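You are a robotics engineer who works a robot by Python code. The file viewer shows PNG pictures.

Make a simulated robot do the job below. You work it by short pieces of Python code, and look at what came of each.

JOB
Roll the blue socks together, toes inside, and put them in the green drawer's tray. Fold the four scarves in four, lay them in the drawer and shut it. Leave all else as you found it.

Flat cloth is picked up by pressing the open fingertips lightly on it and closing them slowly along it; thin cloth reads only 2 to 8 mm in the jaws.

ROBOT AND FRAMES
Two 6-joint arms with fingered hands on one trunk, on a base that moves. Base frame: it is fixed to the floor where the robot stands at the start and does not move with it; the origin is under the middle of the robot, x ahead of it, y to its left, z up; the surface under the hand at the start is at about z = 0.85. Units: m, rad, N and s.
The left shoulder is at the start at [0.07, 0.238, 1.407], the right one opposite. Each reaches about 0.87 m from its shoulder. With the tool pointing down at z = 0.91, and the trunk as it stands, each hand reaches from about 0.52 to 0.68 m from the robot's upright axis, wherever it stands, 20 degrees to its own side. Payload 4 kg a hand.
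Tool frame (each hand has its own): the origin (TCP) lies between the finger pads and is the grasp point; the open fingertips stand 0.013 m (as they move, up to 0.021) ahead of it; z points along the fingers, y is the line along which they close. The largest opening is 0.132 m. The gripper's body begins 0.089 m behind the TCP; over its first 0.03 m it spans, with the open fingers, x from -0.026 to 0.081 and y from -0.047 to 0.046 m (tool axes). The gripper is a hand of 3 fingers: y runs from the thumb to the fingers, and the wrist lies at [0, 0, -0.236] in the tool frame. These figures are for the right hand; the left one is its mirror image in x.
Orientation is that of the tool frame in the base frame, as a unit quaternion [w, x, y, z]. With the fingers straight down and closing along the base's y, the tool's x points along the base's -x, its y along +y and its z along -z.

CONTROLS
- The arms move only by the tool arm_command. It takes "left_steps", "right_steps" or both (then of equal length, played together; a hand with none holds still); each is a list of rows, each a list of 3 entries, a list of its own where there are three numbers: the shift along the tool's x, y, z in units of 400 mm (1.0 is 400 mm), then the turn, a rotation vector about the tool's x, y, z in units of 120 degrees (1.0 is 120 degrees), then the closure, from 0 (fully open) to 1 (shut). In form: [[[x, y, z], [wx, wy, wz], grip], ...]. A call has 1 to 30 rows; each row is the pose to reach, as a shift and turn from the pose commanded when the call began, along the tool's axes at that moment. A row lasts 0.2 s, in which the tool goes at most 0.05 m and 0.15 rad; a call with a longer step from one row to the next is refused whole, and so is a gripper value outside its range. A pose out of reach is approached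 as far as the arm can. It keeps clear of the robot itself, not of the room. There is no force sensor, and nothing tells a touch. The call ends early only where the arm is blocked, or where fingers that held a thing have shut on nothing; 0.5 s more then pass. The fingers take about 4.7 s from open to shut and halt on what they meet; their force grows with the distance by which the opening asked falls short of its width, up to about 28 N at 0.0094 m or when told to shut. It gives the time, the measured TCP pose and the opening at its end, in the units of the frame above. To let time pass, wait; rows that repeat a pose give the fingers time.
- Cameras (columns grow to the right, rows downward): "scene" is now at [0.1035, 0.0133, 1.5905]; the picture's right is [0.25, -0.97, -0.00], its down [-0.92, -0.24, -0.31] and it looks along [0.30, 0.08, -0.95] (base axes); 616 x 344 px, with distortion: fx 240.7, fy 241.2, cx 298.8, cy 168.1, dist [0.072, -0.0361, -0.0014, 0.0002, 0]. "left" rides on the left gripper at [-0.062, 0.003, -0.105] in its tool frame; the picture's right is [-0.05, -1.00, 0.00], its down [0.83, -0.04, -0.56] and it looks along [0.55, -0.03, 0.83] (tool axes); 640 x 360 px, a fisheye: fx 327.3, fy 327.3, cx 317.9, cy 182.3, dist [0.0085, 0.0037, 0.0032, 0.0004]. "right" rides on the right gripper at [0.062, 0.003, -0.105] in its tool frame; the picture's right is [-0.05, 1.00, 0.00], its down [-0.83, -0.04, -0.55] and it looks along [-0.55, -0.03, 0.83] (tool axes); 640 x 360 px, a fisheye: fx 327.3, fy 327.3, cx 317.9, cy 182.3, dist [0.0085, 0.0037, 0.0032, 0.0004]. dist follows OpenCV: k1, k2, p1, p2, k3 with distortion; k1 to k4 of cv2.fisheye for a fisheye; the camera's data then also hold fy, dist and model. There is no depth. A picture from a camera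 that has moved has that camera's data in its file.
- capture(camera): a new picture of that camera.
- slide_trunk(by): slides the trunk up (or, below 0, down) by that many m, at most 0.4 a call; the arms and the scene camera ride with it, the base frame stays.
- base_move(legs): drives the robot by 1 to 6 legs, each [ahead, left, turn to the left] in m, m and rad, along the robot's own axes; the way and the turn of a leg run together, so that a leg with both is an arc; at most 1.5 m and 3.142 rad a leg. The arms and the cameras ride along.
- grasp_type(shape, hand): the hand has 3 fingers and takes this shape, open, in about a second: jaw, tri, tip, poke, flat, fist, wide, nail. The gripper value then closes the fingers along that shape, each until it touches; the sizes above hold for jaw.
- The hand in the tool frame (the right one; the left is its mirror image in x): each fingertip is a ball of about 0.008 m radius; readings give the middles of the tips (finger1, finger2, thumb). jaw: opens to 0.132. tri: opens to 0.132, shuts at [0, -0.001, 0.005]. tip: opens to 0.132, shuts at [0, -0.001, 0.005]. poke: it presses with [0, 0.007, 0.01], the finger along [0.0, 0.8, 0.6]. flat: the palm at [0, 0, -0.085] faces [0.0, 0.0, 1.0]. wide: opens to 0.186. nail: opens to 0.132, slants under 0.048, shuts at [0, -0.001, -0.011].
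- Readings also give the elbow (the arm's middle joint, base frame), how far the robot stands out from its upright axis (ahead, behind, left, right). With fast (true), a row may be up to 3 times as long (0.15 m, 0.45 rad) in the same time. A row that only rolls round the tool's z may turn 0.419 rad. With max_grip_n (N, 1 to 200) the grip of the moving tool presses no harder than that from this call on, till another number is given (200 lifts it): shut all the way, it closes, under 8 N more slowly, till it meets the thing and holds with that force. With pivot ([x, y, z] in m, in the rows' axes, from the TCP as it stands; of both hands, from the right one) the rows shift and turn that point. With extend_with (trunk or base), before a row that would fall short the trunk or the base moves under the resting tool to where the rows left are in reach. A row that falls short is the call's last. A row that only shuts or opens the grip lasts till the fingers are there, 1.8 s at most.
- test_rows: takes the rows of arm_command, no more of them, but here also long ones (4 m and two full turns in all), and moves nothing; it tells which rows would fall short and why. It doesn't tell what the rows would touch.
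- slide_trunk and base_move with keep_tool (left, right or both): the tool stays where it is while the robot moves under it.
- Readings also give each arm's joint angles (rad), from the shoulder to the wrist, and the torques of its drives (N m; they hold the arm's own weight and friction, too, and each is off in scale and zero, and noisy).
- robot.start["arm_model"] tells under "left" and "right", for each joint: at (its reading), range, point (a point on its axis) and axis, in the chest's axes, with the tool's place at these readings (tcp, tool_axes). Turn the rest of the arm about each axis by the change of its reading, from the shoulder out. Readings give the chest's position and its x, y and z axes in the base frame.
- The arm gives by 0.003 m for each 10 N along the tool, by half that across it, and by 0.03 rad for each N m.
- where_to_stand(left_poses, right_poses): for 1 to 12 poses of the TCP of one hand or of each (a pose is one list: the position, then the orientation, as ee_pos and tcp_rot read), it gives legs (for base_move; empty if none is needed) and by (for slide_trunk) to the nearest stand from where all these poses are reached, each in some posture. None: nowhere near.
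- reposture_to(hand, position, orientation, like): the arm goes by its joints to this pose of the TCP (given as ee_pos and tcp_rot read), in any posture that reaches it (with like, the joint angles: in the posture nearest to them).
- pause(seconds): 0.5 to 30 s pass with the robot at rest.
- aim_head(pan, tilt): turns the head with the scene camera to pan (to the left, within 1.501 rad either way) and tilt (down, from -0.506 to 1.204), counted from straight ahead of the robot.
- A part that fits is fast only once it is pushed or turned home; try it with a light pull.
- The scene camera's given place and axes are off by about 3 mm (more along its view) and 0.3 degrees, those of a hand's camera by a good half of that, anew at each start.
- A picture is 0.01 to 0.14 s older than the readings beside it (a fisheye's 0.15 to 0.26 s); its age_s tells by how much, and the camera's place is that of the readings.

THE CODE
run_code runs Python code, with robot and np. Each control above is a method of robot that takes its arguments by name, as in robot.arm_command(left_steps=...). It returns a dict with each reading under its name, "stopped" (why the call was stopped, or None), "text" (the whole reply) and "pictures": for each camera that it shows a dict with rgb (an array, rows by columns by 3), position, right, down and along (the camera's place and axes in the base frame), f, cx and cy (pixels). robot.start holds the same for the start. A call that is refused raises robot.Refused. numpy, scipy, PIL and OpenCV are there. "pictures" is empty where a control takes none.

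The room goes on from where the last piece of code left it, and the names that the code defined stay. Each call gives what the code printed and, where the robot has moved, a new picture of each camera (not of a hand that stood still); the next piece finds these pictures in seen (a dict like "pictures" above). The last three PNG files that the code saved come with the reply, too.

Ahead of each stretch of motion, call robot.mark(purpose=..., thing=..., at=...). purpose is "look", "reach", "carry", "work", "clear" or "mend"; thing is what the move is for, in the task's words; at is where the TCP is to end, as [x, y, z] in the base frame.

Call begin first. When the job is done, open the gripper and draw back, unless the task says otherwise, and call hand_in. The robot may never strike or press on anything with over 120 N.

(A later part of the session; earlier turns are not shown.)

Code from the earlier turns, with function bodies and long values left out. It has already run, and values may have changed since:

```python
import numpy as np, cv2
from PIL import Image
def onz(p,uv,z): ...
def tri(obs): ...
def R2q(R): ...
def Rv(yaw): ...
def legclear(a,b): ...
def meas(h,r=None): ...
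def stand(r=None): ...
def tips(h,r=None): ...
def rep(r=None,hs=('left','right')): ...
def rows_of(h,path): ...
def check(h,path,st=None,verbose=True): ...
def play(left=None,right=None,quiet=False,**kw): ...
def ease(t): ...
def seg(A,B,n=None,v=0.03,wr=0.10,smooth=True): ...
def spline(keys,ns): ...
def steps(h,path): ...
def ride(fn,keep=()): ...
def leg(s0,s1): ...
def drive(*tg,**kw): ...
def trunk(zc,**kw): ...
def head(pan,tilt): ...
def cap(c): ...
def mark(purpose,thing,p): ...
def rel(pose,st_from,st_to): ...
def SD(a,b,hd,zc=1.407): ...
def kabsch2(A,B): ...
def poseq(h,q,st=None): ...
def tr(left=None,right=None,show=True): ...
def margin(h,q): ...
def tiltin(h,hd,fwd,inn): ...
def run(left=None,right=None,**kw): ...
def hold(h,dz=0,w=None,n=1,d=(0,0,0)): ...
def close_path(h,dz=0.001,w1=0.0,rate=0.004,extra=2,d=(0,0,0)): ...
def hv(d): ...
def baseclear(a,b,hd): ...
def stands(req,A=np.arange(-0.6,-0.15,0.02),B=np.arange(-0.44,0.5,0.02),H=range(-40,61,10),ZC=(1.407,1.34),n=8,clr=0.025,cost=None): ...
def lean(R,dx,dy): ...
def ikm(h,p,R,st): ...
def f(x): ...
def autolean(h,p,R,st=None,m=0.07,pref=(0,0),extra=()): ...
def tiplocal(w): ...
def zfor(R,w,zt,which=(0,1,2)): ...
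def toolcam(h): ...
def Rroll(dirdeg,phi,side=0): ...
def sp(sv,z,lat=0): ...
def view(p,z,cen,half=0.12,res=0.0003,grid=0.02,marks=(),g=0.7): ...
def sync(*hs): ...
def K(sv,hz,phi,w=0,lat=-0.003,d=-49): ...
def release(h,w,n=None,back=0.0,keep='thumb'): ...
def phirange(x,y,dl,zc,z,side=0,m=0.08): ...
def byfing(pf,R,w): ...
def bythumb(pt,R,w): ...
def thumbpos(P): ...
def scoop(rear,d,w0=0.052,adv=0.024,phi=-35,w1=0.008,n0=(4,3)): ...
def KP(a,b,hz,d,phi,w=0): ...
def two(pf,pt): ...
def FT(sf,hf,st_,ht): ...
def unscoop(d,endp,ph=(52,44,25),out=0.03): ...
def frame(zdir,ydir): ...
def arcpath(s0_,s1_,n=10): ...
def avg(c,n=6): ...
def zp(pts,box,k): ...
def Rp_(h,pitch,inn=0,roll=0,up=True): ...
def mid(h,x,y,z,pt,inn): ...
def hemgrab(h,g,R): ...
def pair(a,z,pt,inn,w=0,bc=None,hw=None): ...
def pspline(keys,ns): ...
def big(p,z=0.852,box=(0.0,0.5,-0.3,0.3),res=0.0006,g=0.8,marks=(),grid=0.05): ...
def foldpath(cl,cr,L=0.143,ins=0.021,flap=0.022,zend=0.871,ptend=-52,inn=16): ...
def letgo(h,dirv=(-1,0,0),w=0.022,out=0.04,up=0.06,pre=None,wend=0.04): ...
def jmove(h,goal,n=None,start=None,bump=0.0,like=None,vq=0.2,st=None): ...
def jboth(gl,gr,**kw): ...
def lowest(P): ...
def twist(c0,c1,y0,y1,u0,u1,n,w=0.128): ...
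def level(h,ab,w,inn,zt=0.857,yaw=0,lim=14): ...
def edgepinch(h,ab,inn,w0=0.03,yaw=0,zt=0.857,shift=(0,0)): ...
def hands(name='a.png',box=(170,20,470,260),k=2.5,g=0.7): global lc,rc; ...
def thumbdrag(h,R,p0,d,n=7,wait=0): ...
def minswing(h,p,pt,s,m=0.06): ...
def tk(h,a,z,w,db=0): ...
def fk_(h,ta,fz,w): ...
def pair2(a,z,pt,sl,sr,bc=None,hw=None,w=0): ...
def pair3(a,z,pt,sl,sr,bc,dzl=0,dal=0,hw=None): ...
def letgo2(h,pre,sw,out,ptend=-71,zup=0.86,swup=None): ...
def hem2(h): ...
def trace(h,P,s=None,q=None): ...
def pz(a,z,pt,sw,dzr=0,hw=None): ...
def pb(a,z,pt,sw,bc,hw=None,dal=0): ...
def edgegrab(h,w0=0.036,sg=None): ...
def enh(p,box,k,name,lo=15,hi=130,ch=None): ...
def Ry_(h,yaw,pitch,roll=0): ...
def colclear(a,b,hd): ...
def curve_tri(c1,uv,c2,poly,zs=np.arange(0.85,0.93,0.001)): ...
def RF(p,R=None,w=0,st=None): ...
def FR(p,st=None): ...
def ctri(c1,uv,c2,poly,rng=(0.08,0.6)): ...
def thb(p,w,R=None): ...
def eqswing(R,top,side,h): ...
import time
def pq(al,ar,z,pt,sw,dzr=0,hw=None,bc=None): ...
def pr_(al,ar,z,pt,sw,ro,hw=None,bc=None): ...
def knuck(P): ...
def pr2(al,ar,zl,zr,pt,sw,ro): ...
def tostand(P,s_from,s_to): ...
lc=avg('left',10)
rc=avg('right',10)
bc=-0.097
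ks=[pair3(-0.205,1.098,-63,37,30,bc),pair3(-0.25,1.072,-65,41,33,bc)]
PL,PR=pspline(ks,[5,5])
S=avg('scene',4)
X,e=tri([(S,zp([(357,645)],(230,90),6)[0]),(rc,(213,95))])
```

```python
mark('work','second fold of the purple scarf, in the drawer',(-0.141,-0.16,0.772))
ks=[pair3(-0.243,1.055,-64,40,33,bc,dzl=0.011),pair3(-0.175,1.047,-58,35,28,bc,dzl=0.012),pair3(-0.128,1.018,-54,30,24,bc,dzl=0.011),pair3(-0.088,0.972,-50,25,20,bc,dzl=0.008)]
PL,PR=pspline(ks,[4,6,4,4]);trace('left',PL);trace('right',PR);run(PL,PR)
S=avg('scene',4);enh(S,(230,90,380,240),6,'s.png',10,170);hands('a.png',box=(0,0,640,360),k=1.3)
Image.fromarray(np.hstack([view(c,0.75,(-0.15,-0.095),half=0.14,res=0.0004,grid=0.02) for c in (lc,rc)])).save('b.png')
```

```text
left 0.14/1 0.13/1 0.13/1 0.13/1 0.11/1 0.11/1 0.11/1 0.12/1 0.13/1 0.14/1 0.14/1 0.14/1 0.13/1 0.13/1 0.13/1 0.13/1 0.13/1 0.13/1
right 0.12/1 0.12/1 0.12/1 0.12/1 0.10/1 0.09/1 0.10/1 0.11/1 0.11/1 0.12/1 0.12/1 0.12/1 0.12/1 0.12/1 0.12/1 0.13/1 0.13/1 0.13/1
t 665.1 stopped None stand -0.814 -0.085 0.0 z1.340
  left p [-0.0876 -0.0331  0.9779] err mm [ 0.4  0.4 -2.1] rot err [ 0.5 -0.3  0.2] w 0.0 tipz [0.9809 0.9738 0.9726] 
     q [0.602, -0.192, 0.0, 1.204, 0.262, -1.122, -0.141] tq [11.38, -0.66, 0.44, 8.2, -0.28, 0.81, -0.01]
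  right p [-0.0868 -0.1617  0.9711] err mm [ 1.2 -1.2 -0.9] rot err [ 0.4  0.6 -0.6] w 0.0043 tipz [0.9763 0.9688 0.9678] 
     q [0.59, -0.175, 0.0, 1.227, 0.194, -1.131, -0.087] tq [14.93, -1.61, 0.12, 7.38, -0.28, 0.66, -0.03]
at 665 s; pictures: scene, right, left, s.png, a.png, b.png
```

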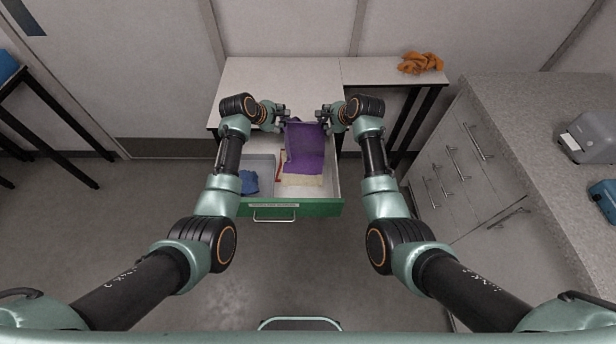

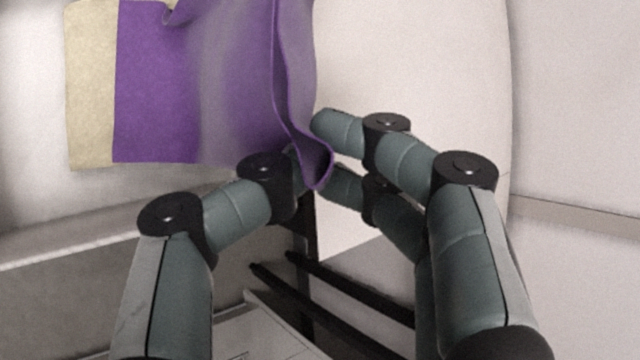

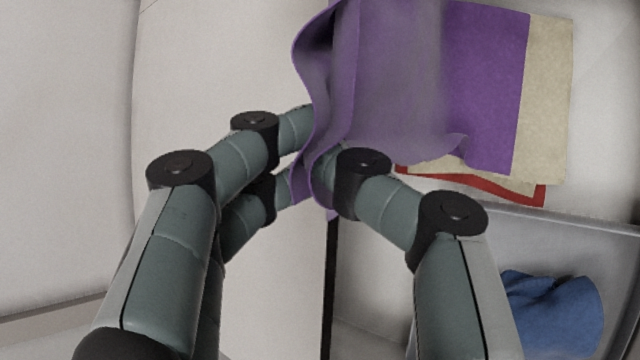

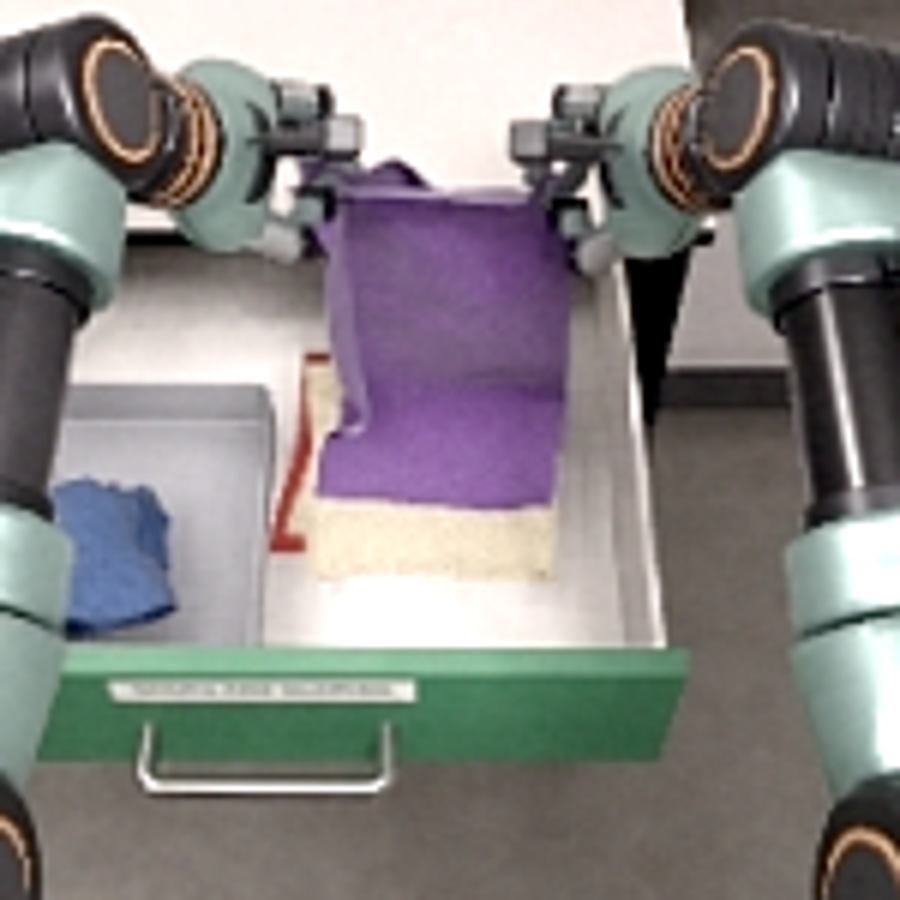

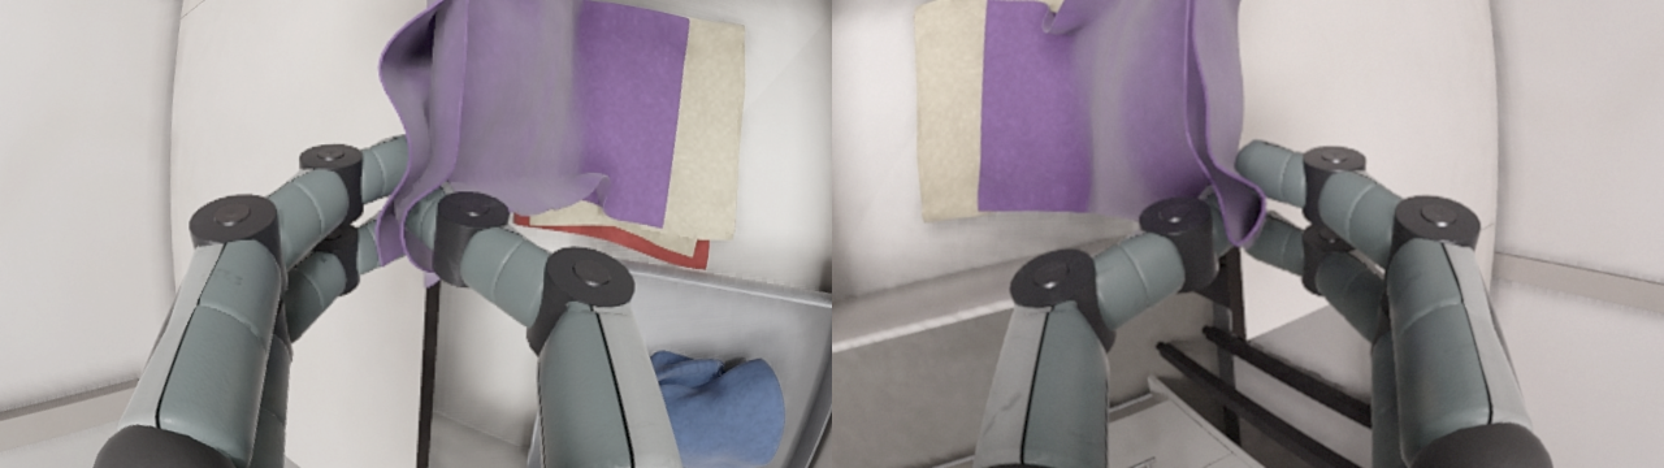

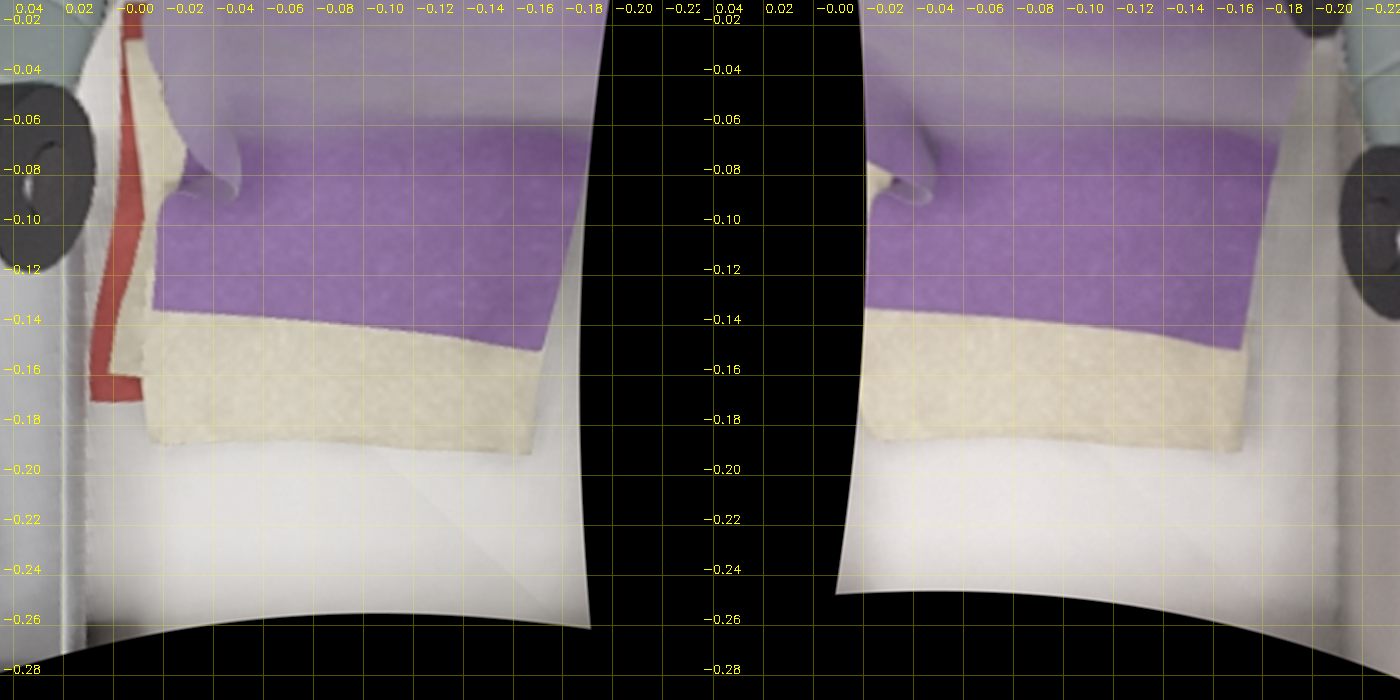

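```python
lc=avg('left',10);rc=avg('right',10);S=avg('scene',10)
enh(lc,(420,0,590,200),5,'l.png',20,170);enh(rc,(70,0,270,190),5,'r.png',20,170);enh(S,(270,110,340,195),11,'s.png',10,150)
```

```text
at 665 s; pictures: l.png, r.png, s.png
```

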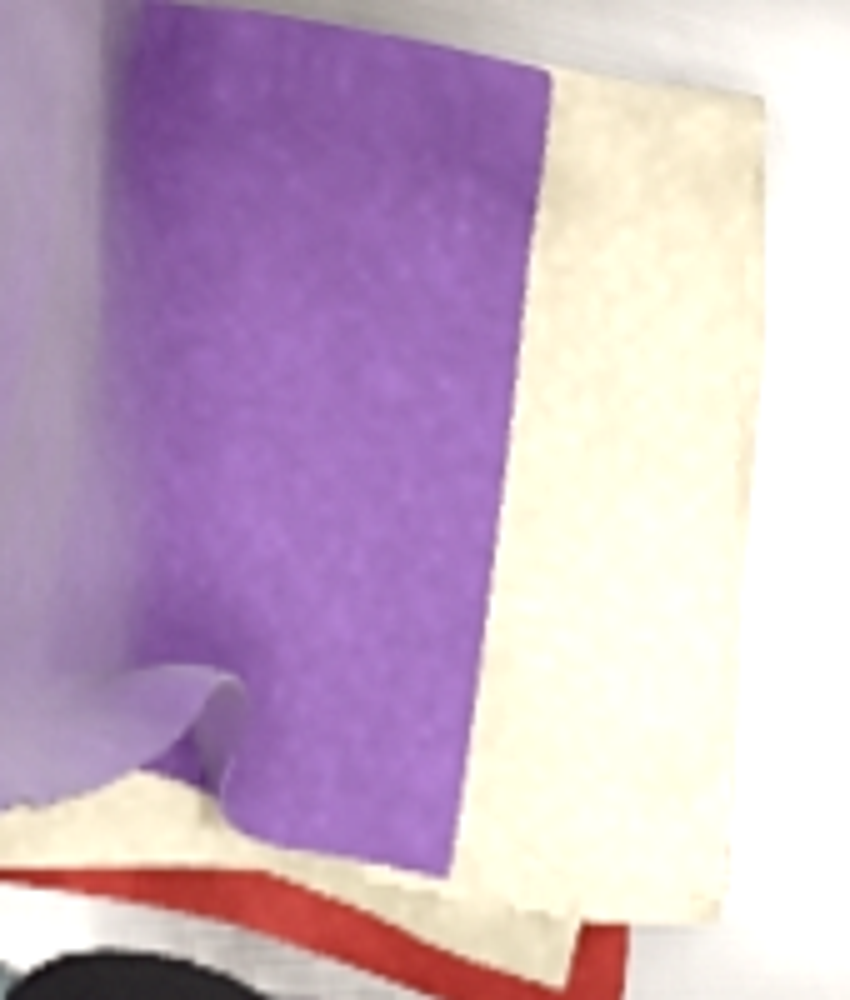

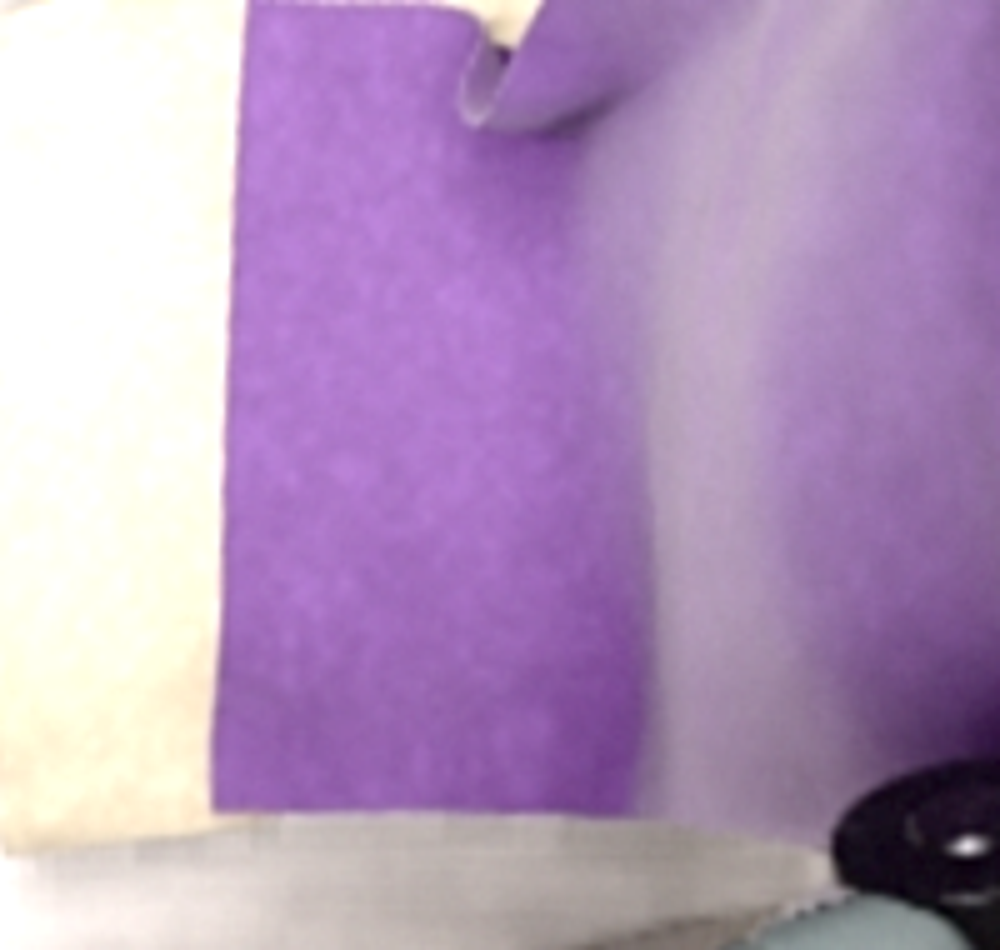

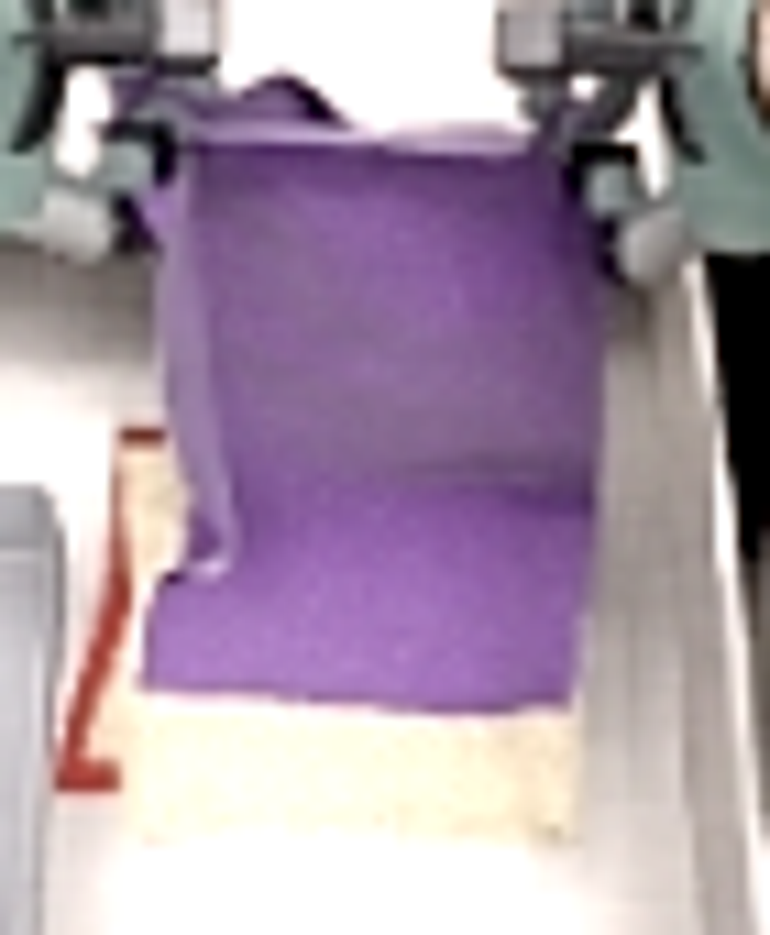

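```python
mark('mend','end of the purple scarf in the drawer',(-0.24,-0.16,1.036))
ks=[pair3(-0.15,1.02,-56,33,26,bc,dzl=0.009),pair3(-0.238,1.038,-63,40,33,bc,dzl=0.009)]
PL,PR=pspline(ks,[5,6]);trace('left',PL);trace('right',PR);run(PL,PR)
S=avg('scene',4);enh(S,(230,90,380,240),6,'s.png',10,170);hands('a.png',box=(0,0,640,360),k=1.3)
Image.fromarray(np.hstack([view(c,0.75,(-0.17,-0.095),half=0.14,res=0.0004,grid=0.02) for c in (S,rc)])).save('b.png')
```

```text
left 0.12/1 0.12/1 0.13/1 0.13/1 0.14/1 0.13/1 0.13/1 0.13/1 0.12/1 0.12/1 0.11/1
right 0.12/1 0.12/1 0.12/1 0.12/1 0.11/1 0.11/1 0.11/1 0.11/1 0.11/1 0.11/1 0.11/1
t 668.0 stopped None stand -0.816 -0.085 0.0 z1.340
  left p [-0.2403 -0.0335  1.0447] err mm [-2.3  0.  -2.3] rot err [ 1.1 -0.2  0.4] w 0.0 tipz [1.0497 1.0368 1.0401] 
     q [0.368, -0.141, 0.0, 1.808, 0.541, -1.691, 0.052] tq [9.35, -1.34, 0.45, 6.74, 0.23, 0.52, 0.0]
  right p [-0.237  -0.161   1.0389] err mm [ 1.  -0.5  0.9] rot err [ 0.2  0.5 -0.6] w 0.0043 tipz [1.0455 1.0327 1.0365] 
     q [0.374, -0.124, 0.0, 1.831, 0.456, -1.723, 0.073] tq [12.47, -0.62, 0.14, 5.61, 0.12, 0.39, -0.05]
at 671 s; pictures: scene, right, left, s.png, a.png, b.png
```

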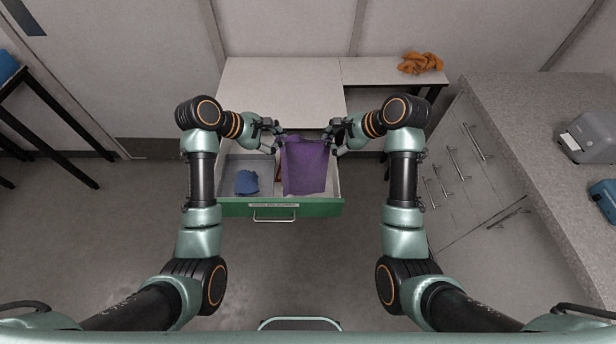

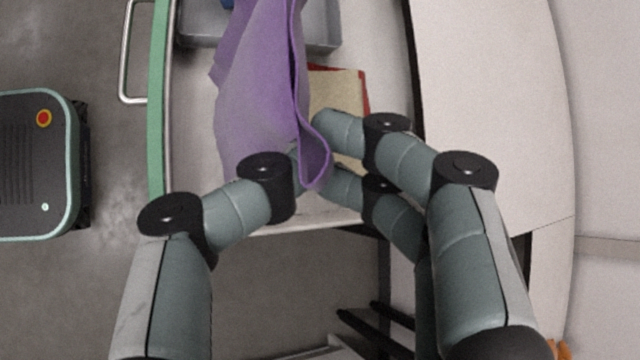

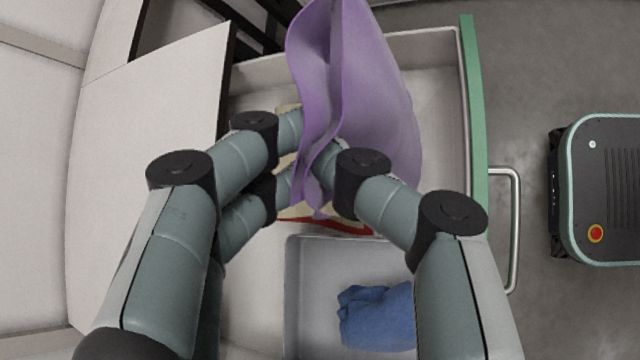

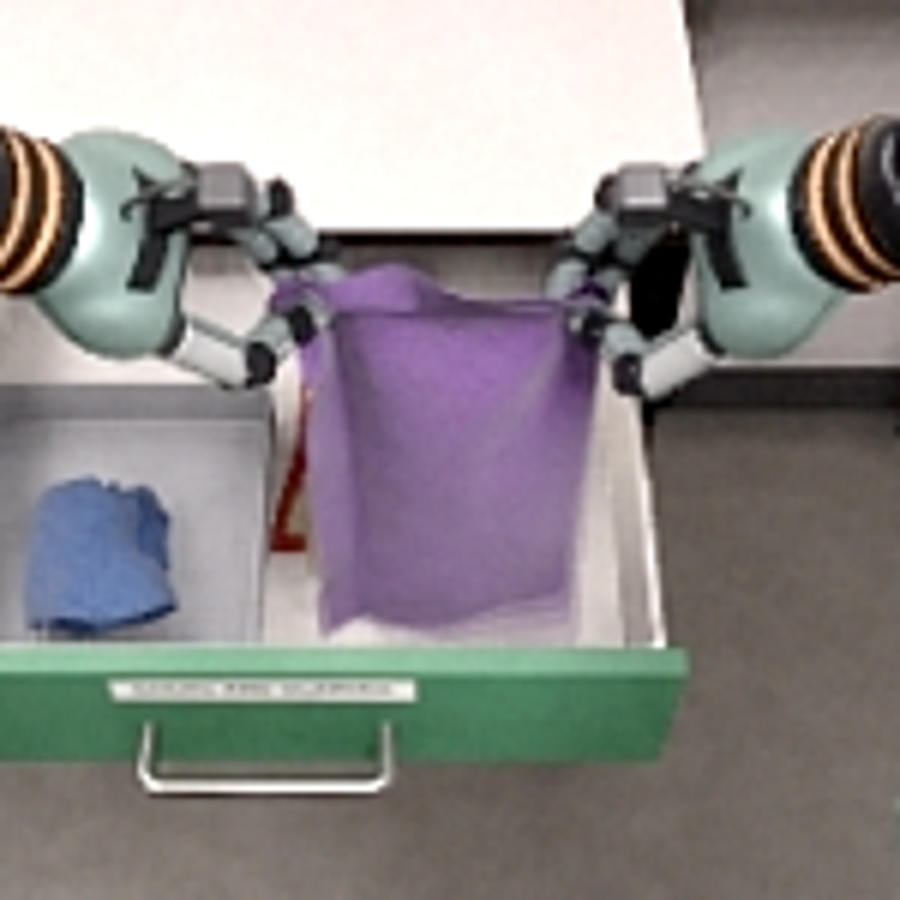

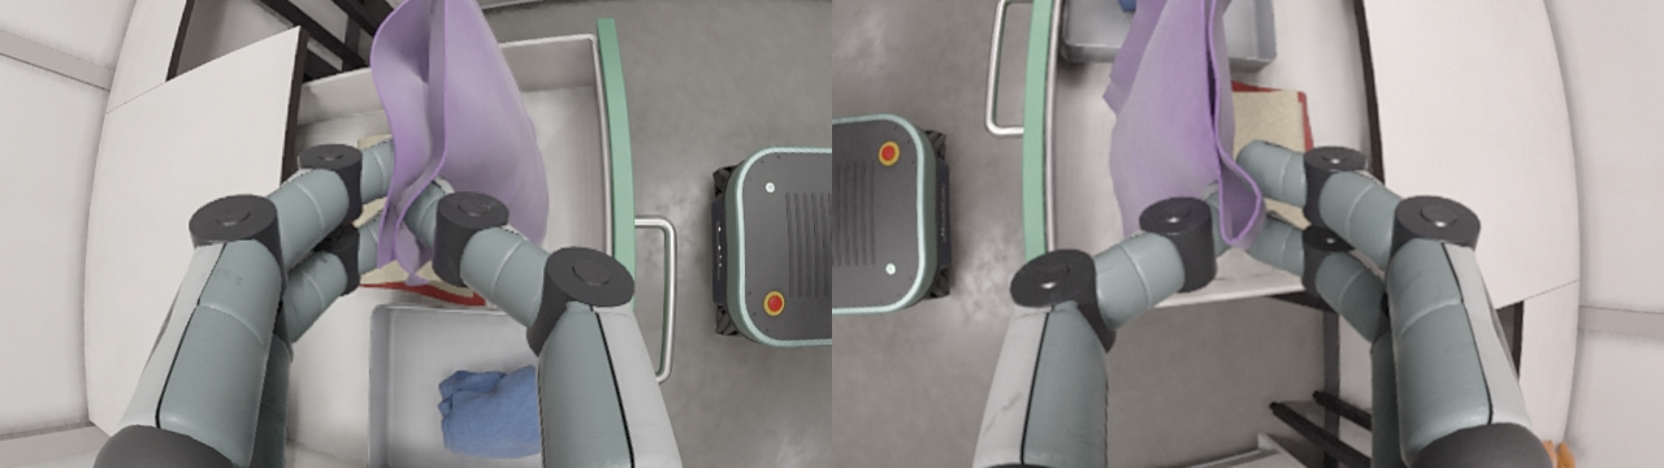

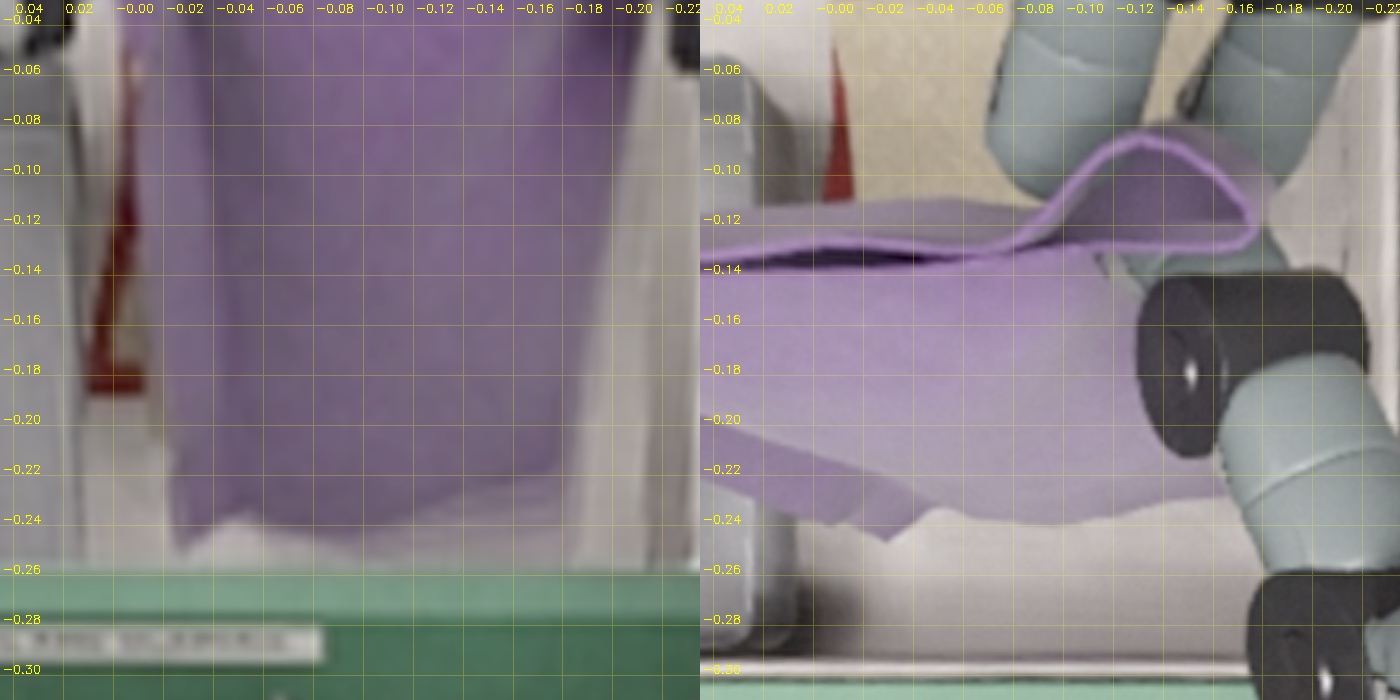

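```python
lc=avg('left',8);rc=avg('right',8);S=avg('scene',10)
bs=(270,160,345,205);br=(190,20,290,190)
enh(S,bs,14,'s.png',20,170);enh(rc,br,6,'r.png',40,200)
```

```text
at 671 s; pictures: s.png, r.png
```

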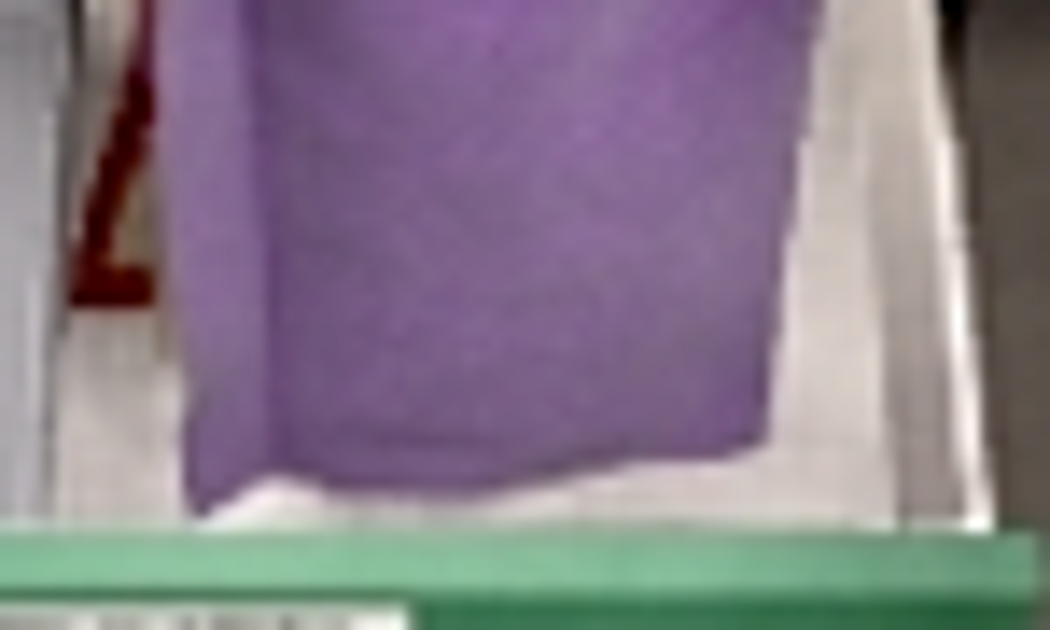

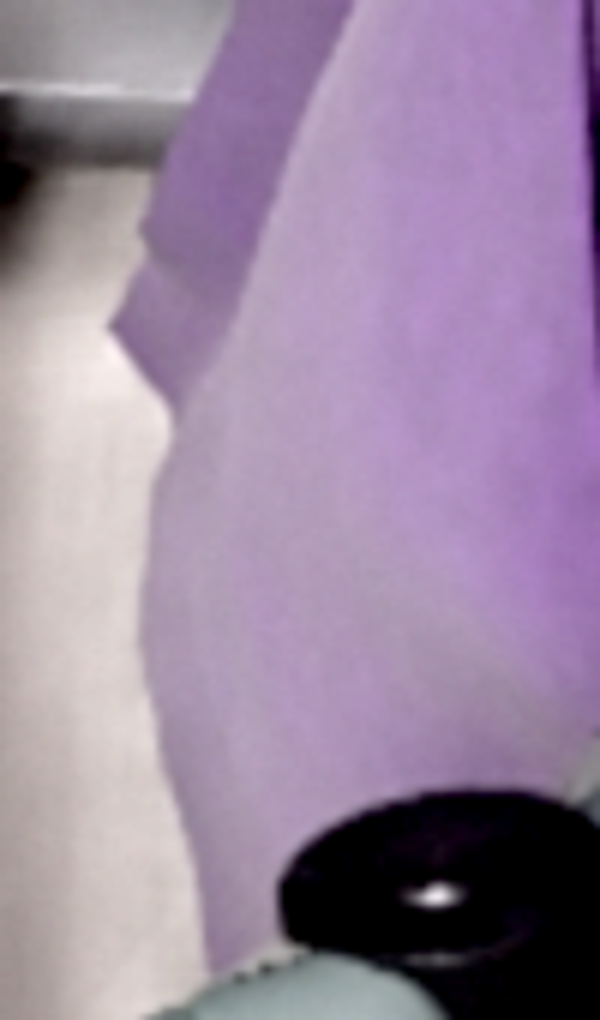

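```python
X,e=tri([(S,zp([(200,520)],bs,14)[0]),(rc,zp([(107,327)],br,6)[0])]);print(X,e)
poly=zp([(175,420),(150,520),(140,630),(165,780),(210,975)],br,6)
for uv in [(330,492),(450,497),(560,478),(680,460)]:
    print(ctri(S,zp([uv],bs,14)[0],rc,poly,(0.7,1.1)))
print(onz(S,zp([(765,448)],bs,14),0.74))
```

```text
[-0.2463 -0.0262  0.7355] [array([-0.3, -0.2]), array([-0.6,  1. ])]
(array([-0.2339, -0.0624,  0.727 ]), 0.0)
(array([-0.2369, -0.0953,  0.7296]), 0.2)
(array([-0.2335, -0.1254,  0.7342]), 0.1)
(array([-0.227 , -0.1586,  0.7328]), 0.1)
[[-0.2274 -0.1813  0.74  ]]
at 671 s; pictures: none, as the robot has not moved
```

```python
mark('work','second fold of the purple scarf, in the drawer',(-0.141,-0.16,0.772))
ks=[pair3(-0.212,1.032,-61,38,31,bc,dzl=0.008),pair3(-0.186,1.008,-58,35,29,bc,dzl=0.007),pair3(-0.142,0.970,-54,30,25,bc,dzl=0.005),pair3(-0.095,0.934,-50,25,20,bc,dzl=0.003)]
PL,PR=pspline(ks,[3,3,4,4]);trace('left',PL);trace('right',PR);run(PL,PR)
S=avg('scene',4);enh(S,(230,90,380,240),6,'s.png',10,170);hands('a.png',box=(0,0,640,360),k=1.3)
Image.fromarray(np.hstack([view(c,0.753,(-0.13,-0.095),half=0.14,res=0.0004,grid=0.02) for c in (lc,rc)])).save('b.png')
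```

```text
left 0.12/1 0.12/1 0.12/1 0.11/1 0.10/1 0.10/1 0.09/1 0.08/1 0.08/1 0.09/1 0.09/1 0.10/1 0.11/1 0.12/1
right 0.11/1 0.11/1 0.11/1 0.11/1 0.10/1 0.10/1 0.10/1 0.09/1 0.10/1 0.10/1 0.10/1 0.11/1 0.11/1 0.12/1
t 673.9 stopped None stand -0.813 -0.085 0.0 z1.340
  left p [-0.0949 -0.0323  0.9346] err mm [ 0.1  1.2 -2.4] rot err [ 0.9 -0.1 -0.1] w 0.0 tipz [0.9375 0.9306 0.9293] 
     q [0.56, -0.183, 0.0, 1.138, 0.286, -1.025, -0.188] tq [10.92, -0.96, 0.54, 8.39, -0.5, 0.72, 0.04]
  right p [-0.0935 -0.1612  0.933 ] err mm [ 1.5 -0.7 -1. ] rot err [ 0.5  0.9 -0.4] w 0.0042 tipz [0.9382 0.9307 0.9297] 
     q [0.553, -0.169, 0.0, 1.168, 0.209, -1.045, -0.117] tq [14.35, -1.07, 0.07, 7.3, -0.35, 0.59, 0.0]
at 675 s; pictures: scene, right, left, s.png, a.png, b.png
```

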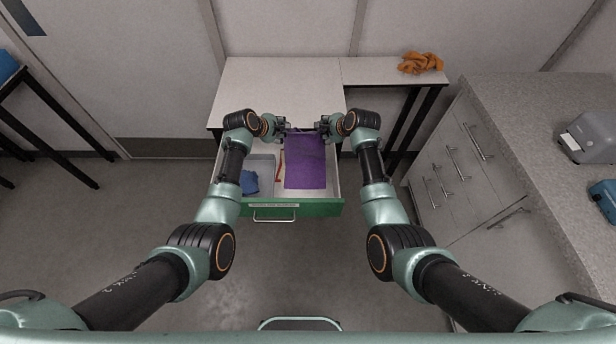

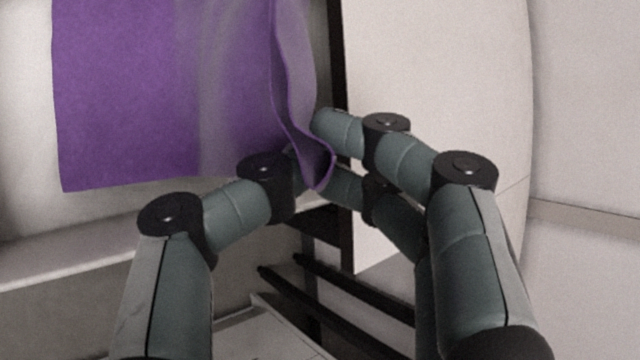

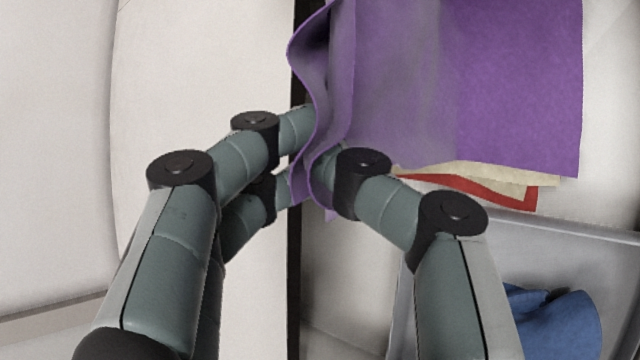

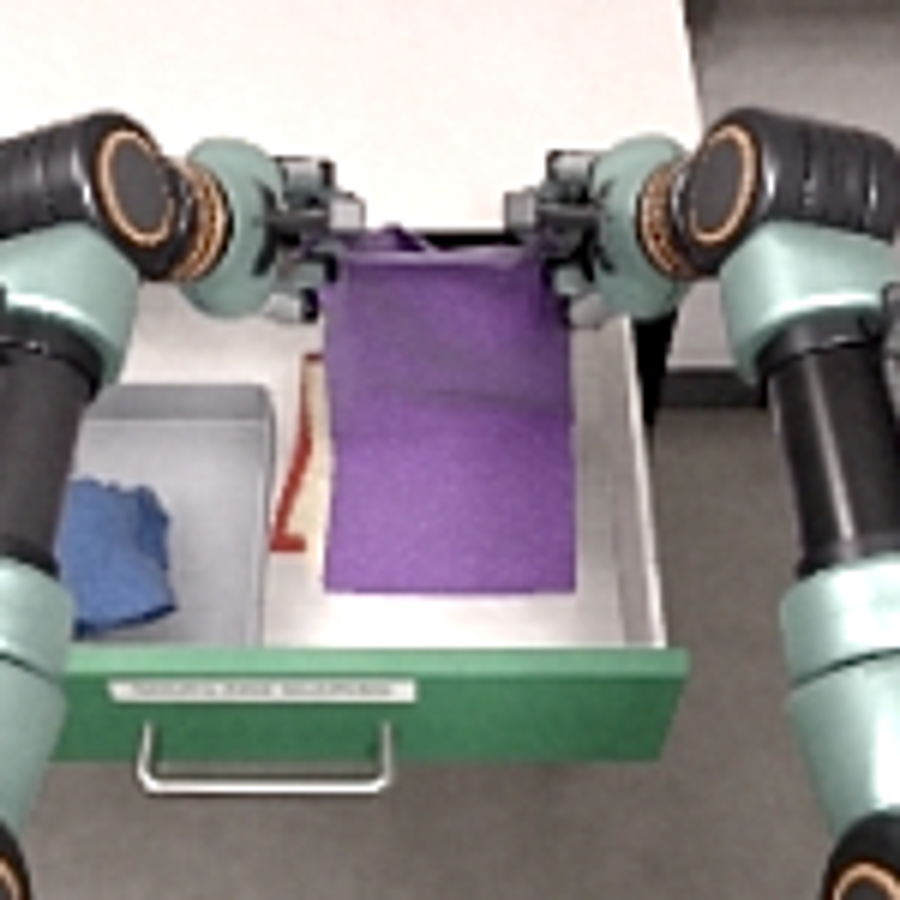

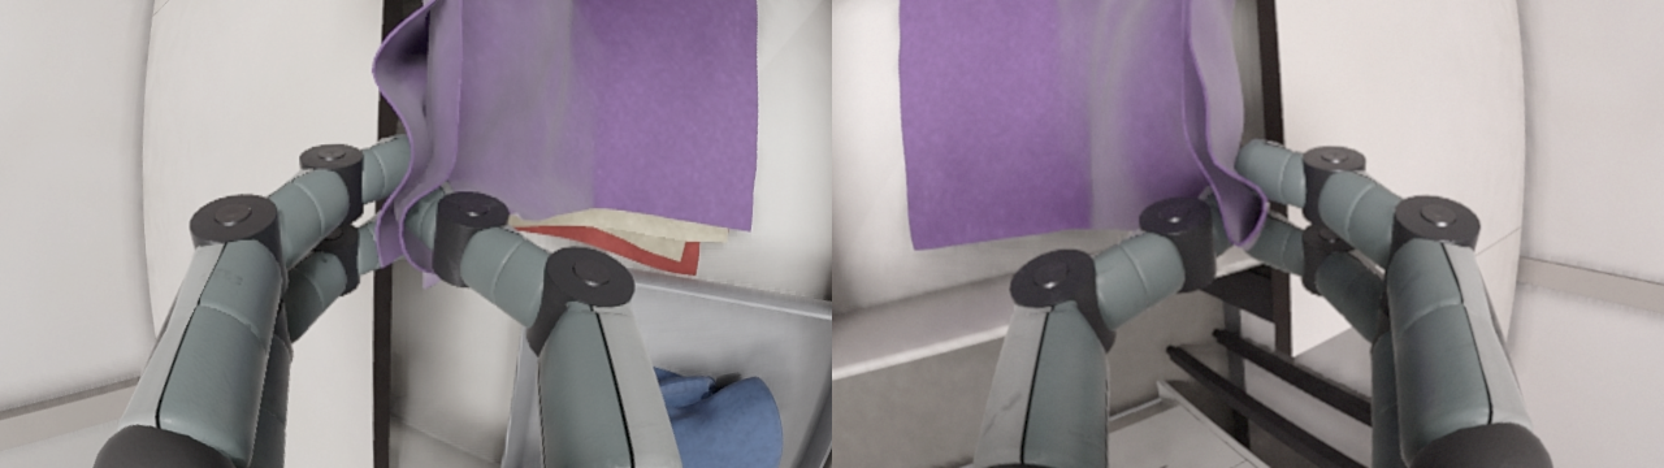

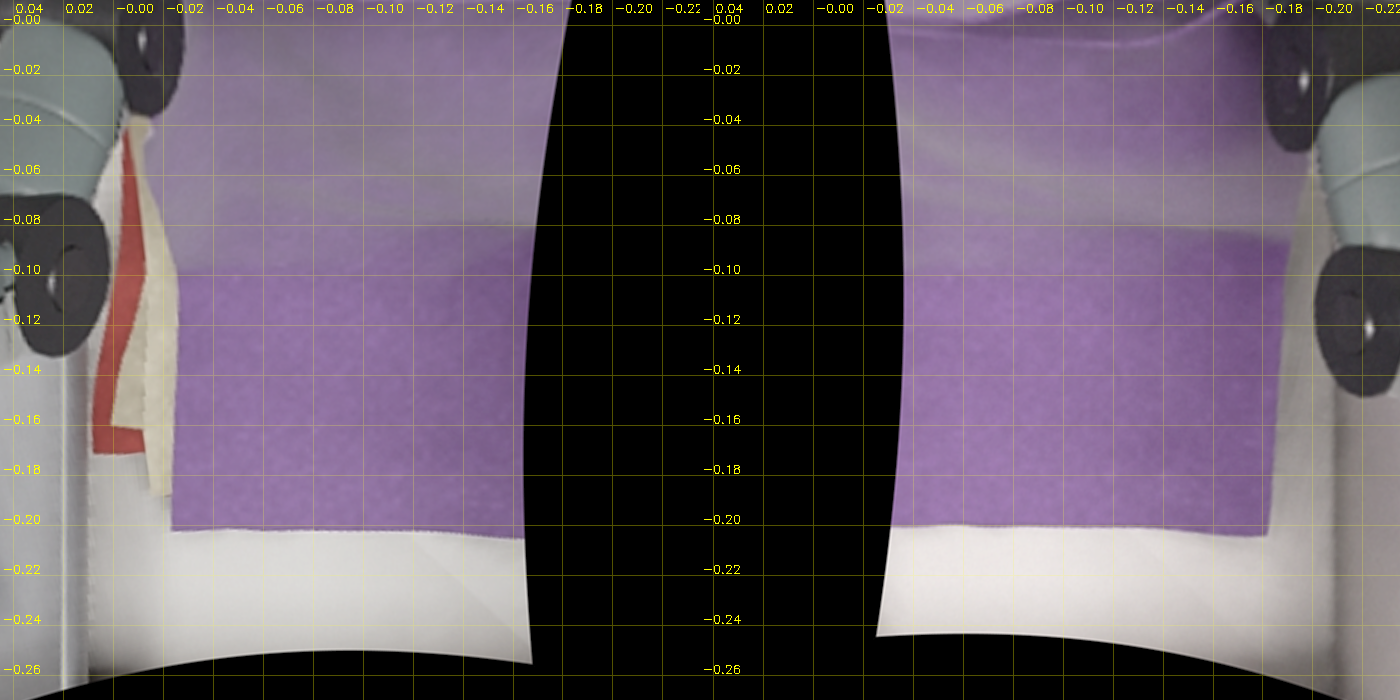

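```python
bc=-0.096
ks=[pair3(-0.062,0.922,-46,21,17,bc),pair3(-0.046,0.902,-42,17,14,bc),pair3(-0.060,0.874,-44,17,14,bc),pair3(-0.096,0.847,-52,19,15,bc),pair3(-0.128,0.816,-56,20,16,bc),pair3(-0.146,0.784,-57,20,16,bc)]
PL,PR=pspline(ks,[3,3,3,3,3,4]);trace('left',PL);trace('right',PR);run(PL,PR)
S=avg('scene',4);enh(S,(230,90,380,240),6,'s.png',10,170);hands('a.png',box=(0,0,640,360),k=1.3)
Image.fromarray(np.hstack([view(c,0.757,(-0.11,-0.095),half=0.13,res=0.0004,grid=0.02) for c in (S,lc,rc)])).save('b.png')
```

```text
left 0.13/1 0.14/1 0.14/1 0.14/1 0.14/1 0.12/1 0.13/1 0.13/1 0.12/1 0.12/1 0.11/1 0.11/1 0.09/1 0.08/1 0.08/1 0.07/1 0.07/1 0.07/1 0.08/1
right 0.13/1 0.14/1 0.14/1 0.15/1 0.15/1 0.14/1 0.15/1 0.15/1 0.14/1 0.14/1 0.12/1 0.11/1 0.10/1 0.09/1 0.09/1 0.08/1 0.07/1 0.07/1 0.08/1
t 678.8 stopped None stand -0.814 -0.085 0.0 z1.340
  left p [-0.1453 -0.03    0.782 ] err mm [ 0.7  2.5 -2. ] rot err [ 0.8 -0.2 -0. ] w 0.0 tipz [0.7836 0.7774 0.7778] 
     q [0.518, -0.185, 0.0, 0.777, 0.232, -0.731, -0.194] tq [10.06, -0.56, 0.56, 7.71, -0.41, 0.63, 0.04]
  right p [-0.1461 -0.1585  0.7839] err mm [-0.1  1.  -0.1] rot err [ 0.6  0.6 -0.5] w 0.0042 tipz [0.7879 0.7812 0.7809] 
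     q [0.492, -0.178, 0.0, 0.843, 0.152, -0.768, -0.11] tq [14.0, -0.75, 0.19, 6.72, -0.21, 0.56, -0.02]
at 679 s; pictures: scene, right, left, s.png, a.png, b.png
```

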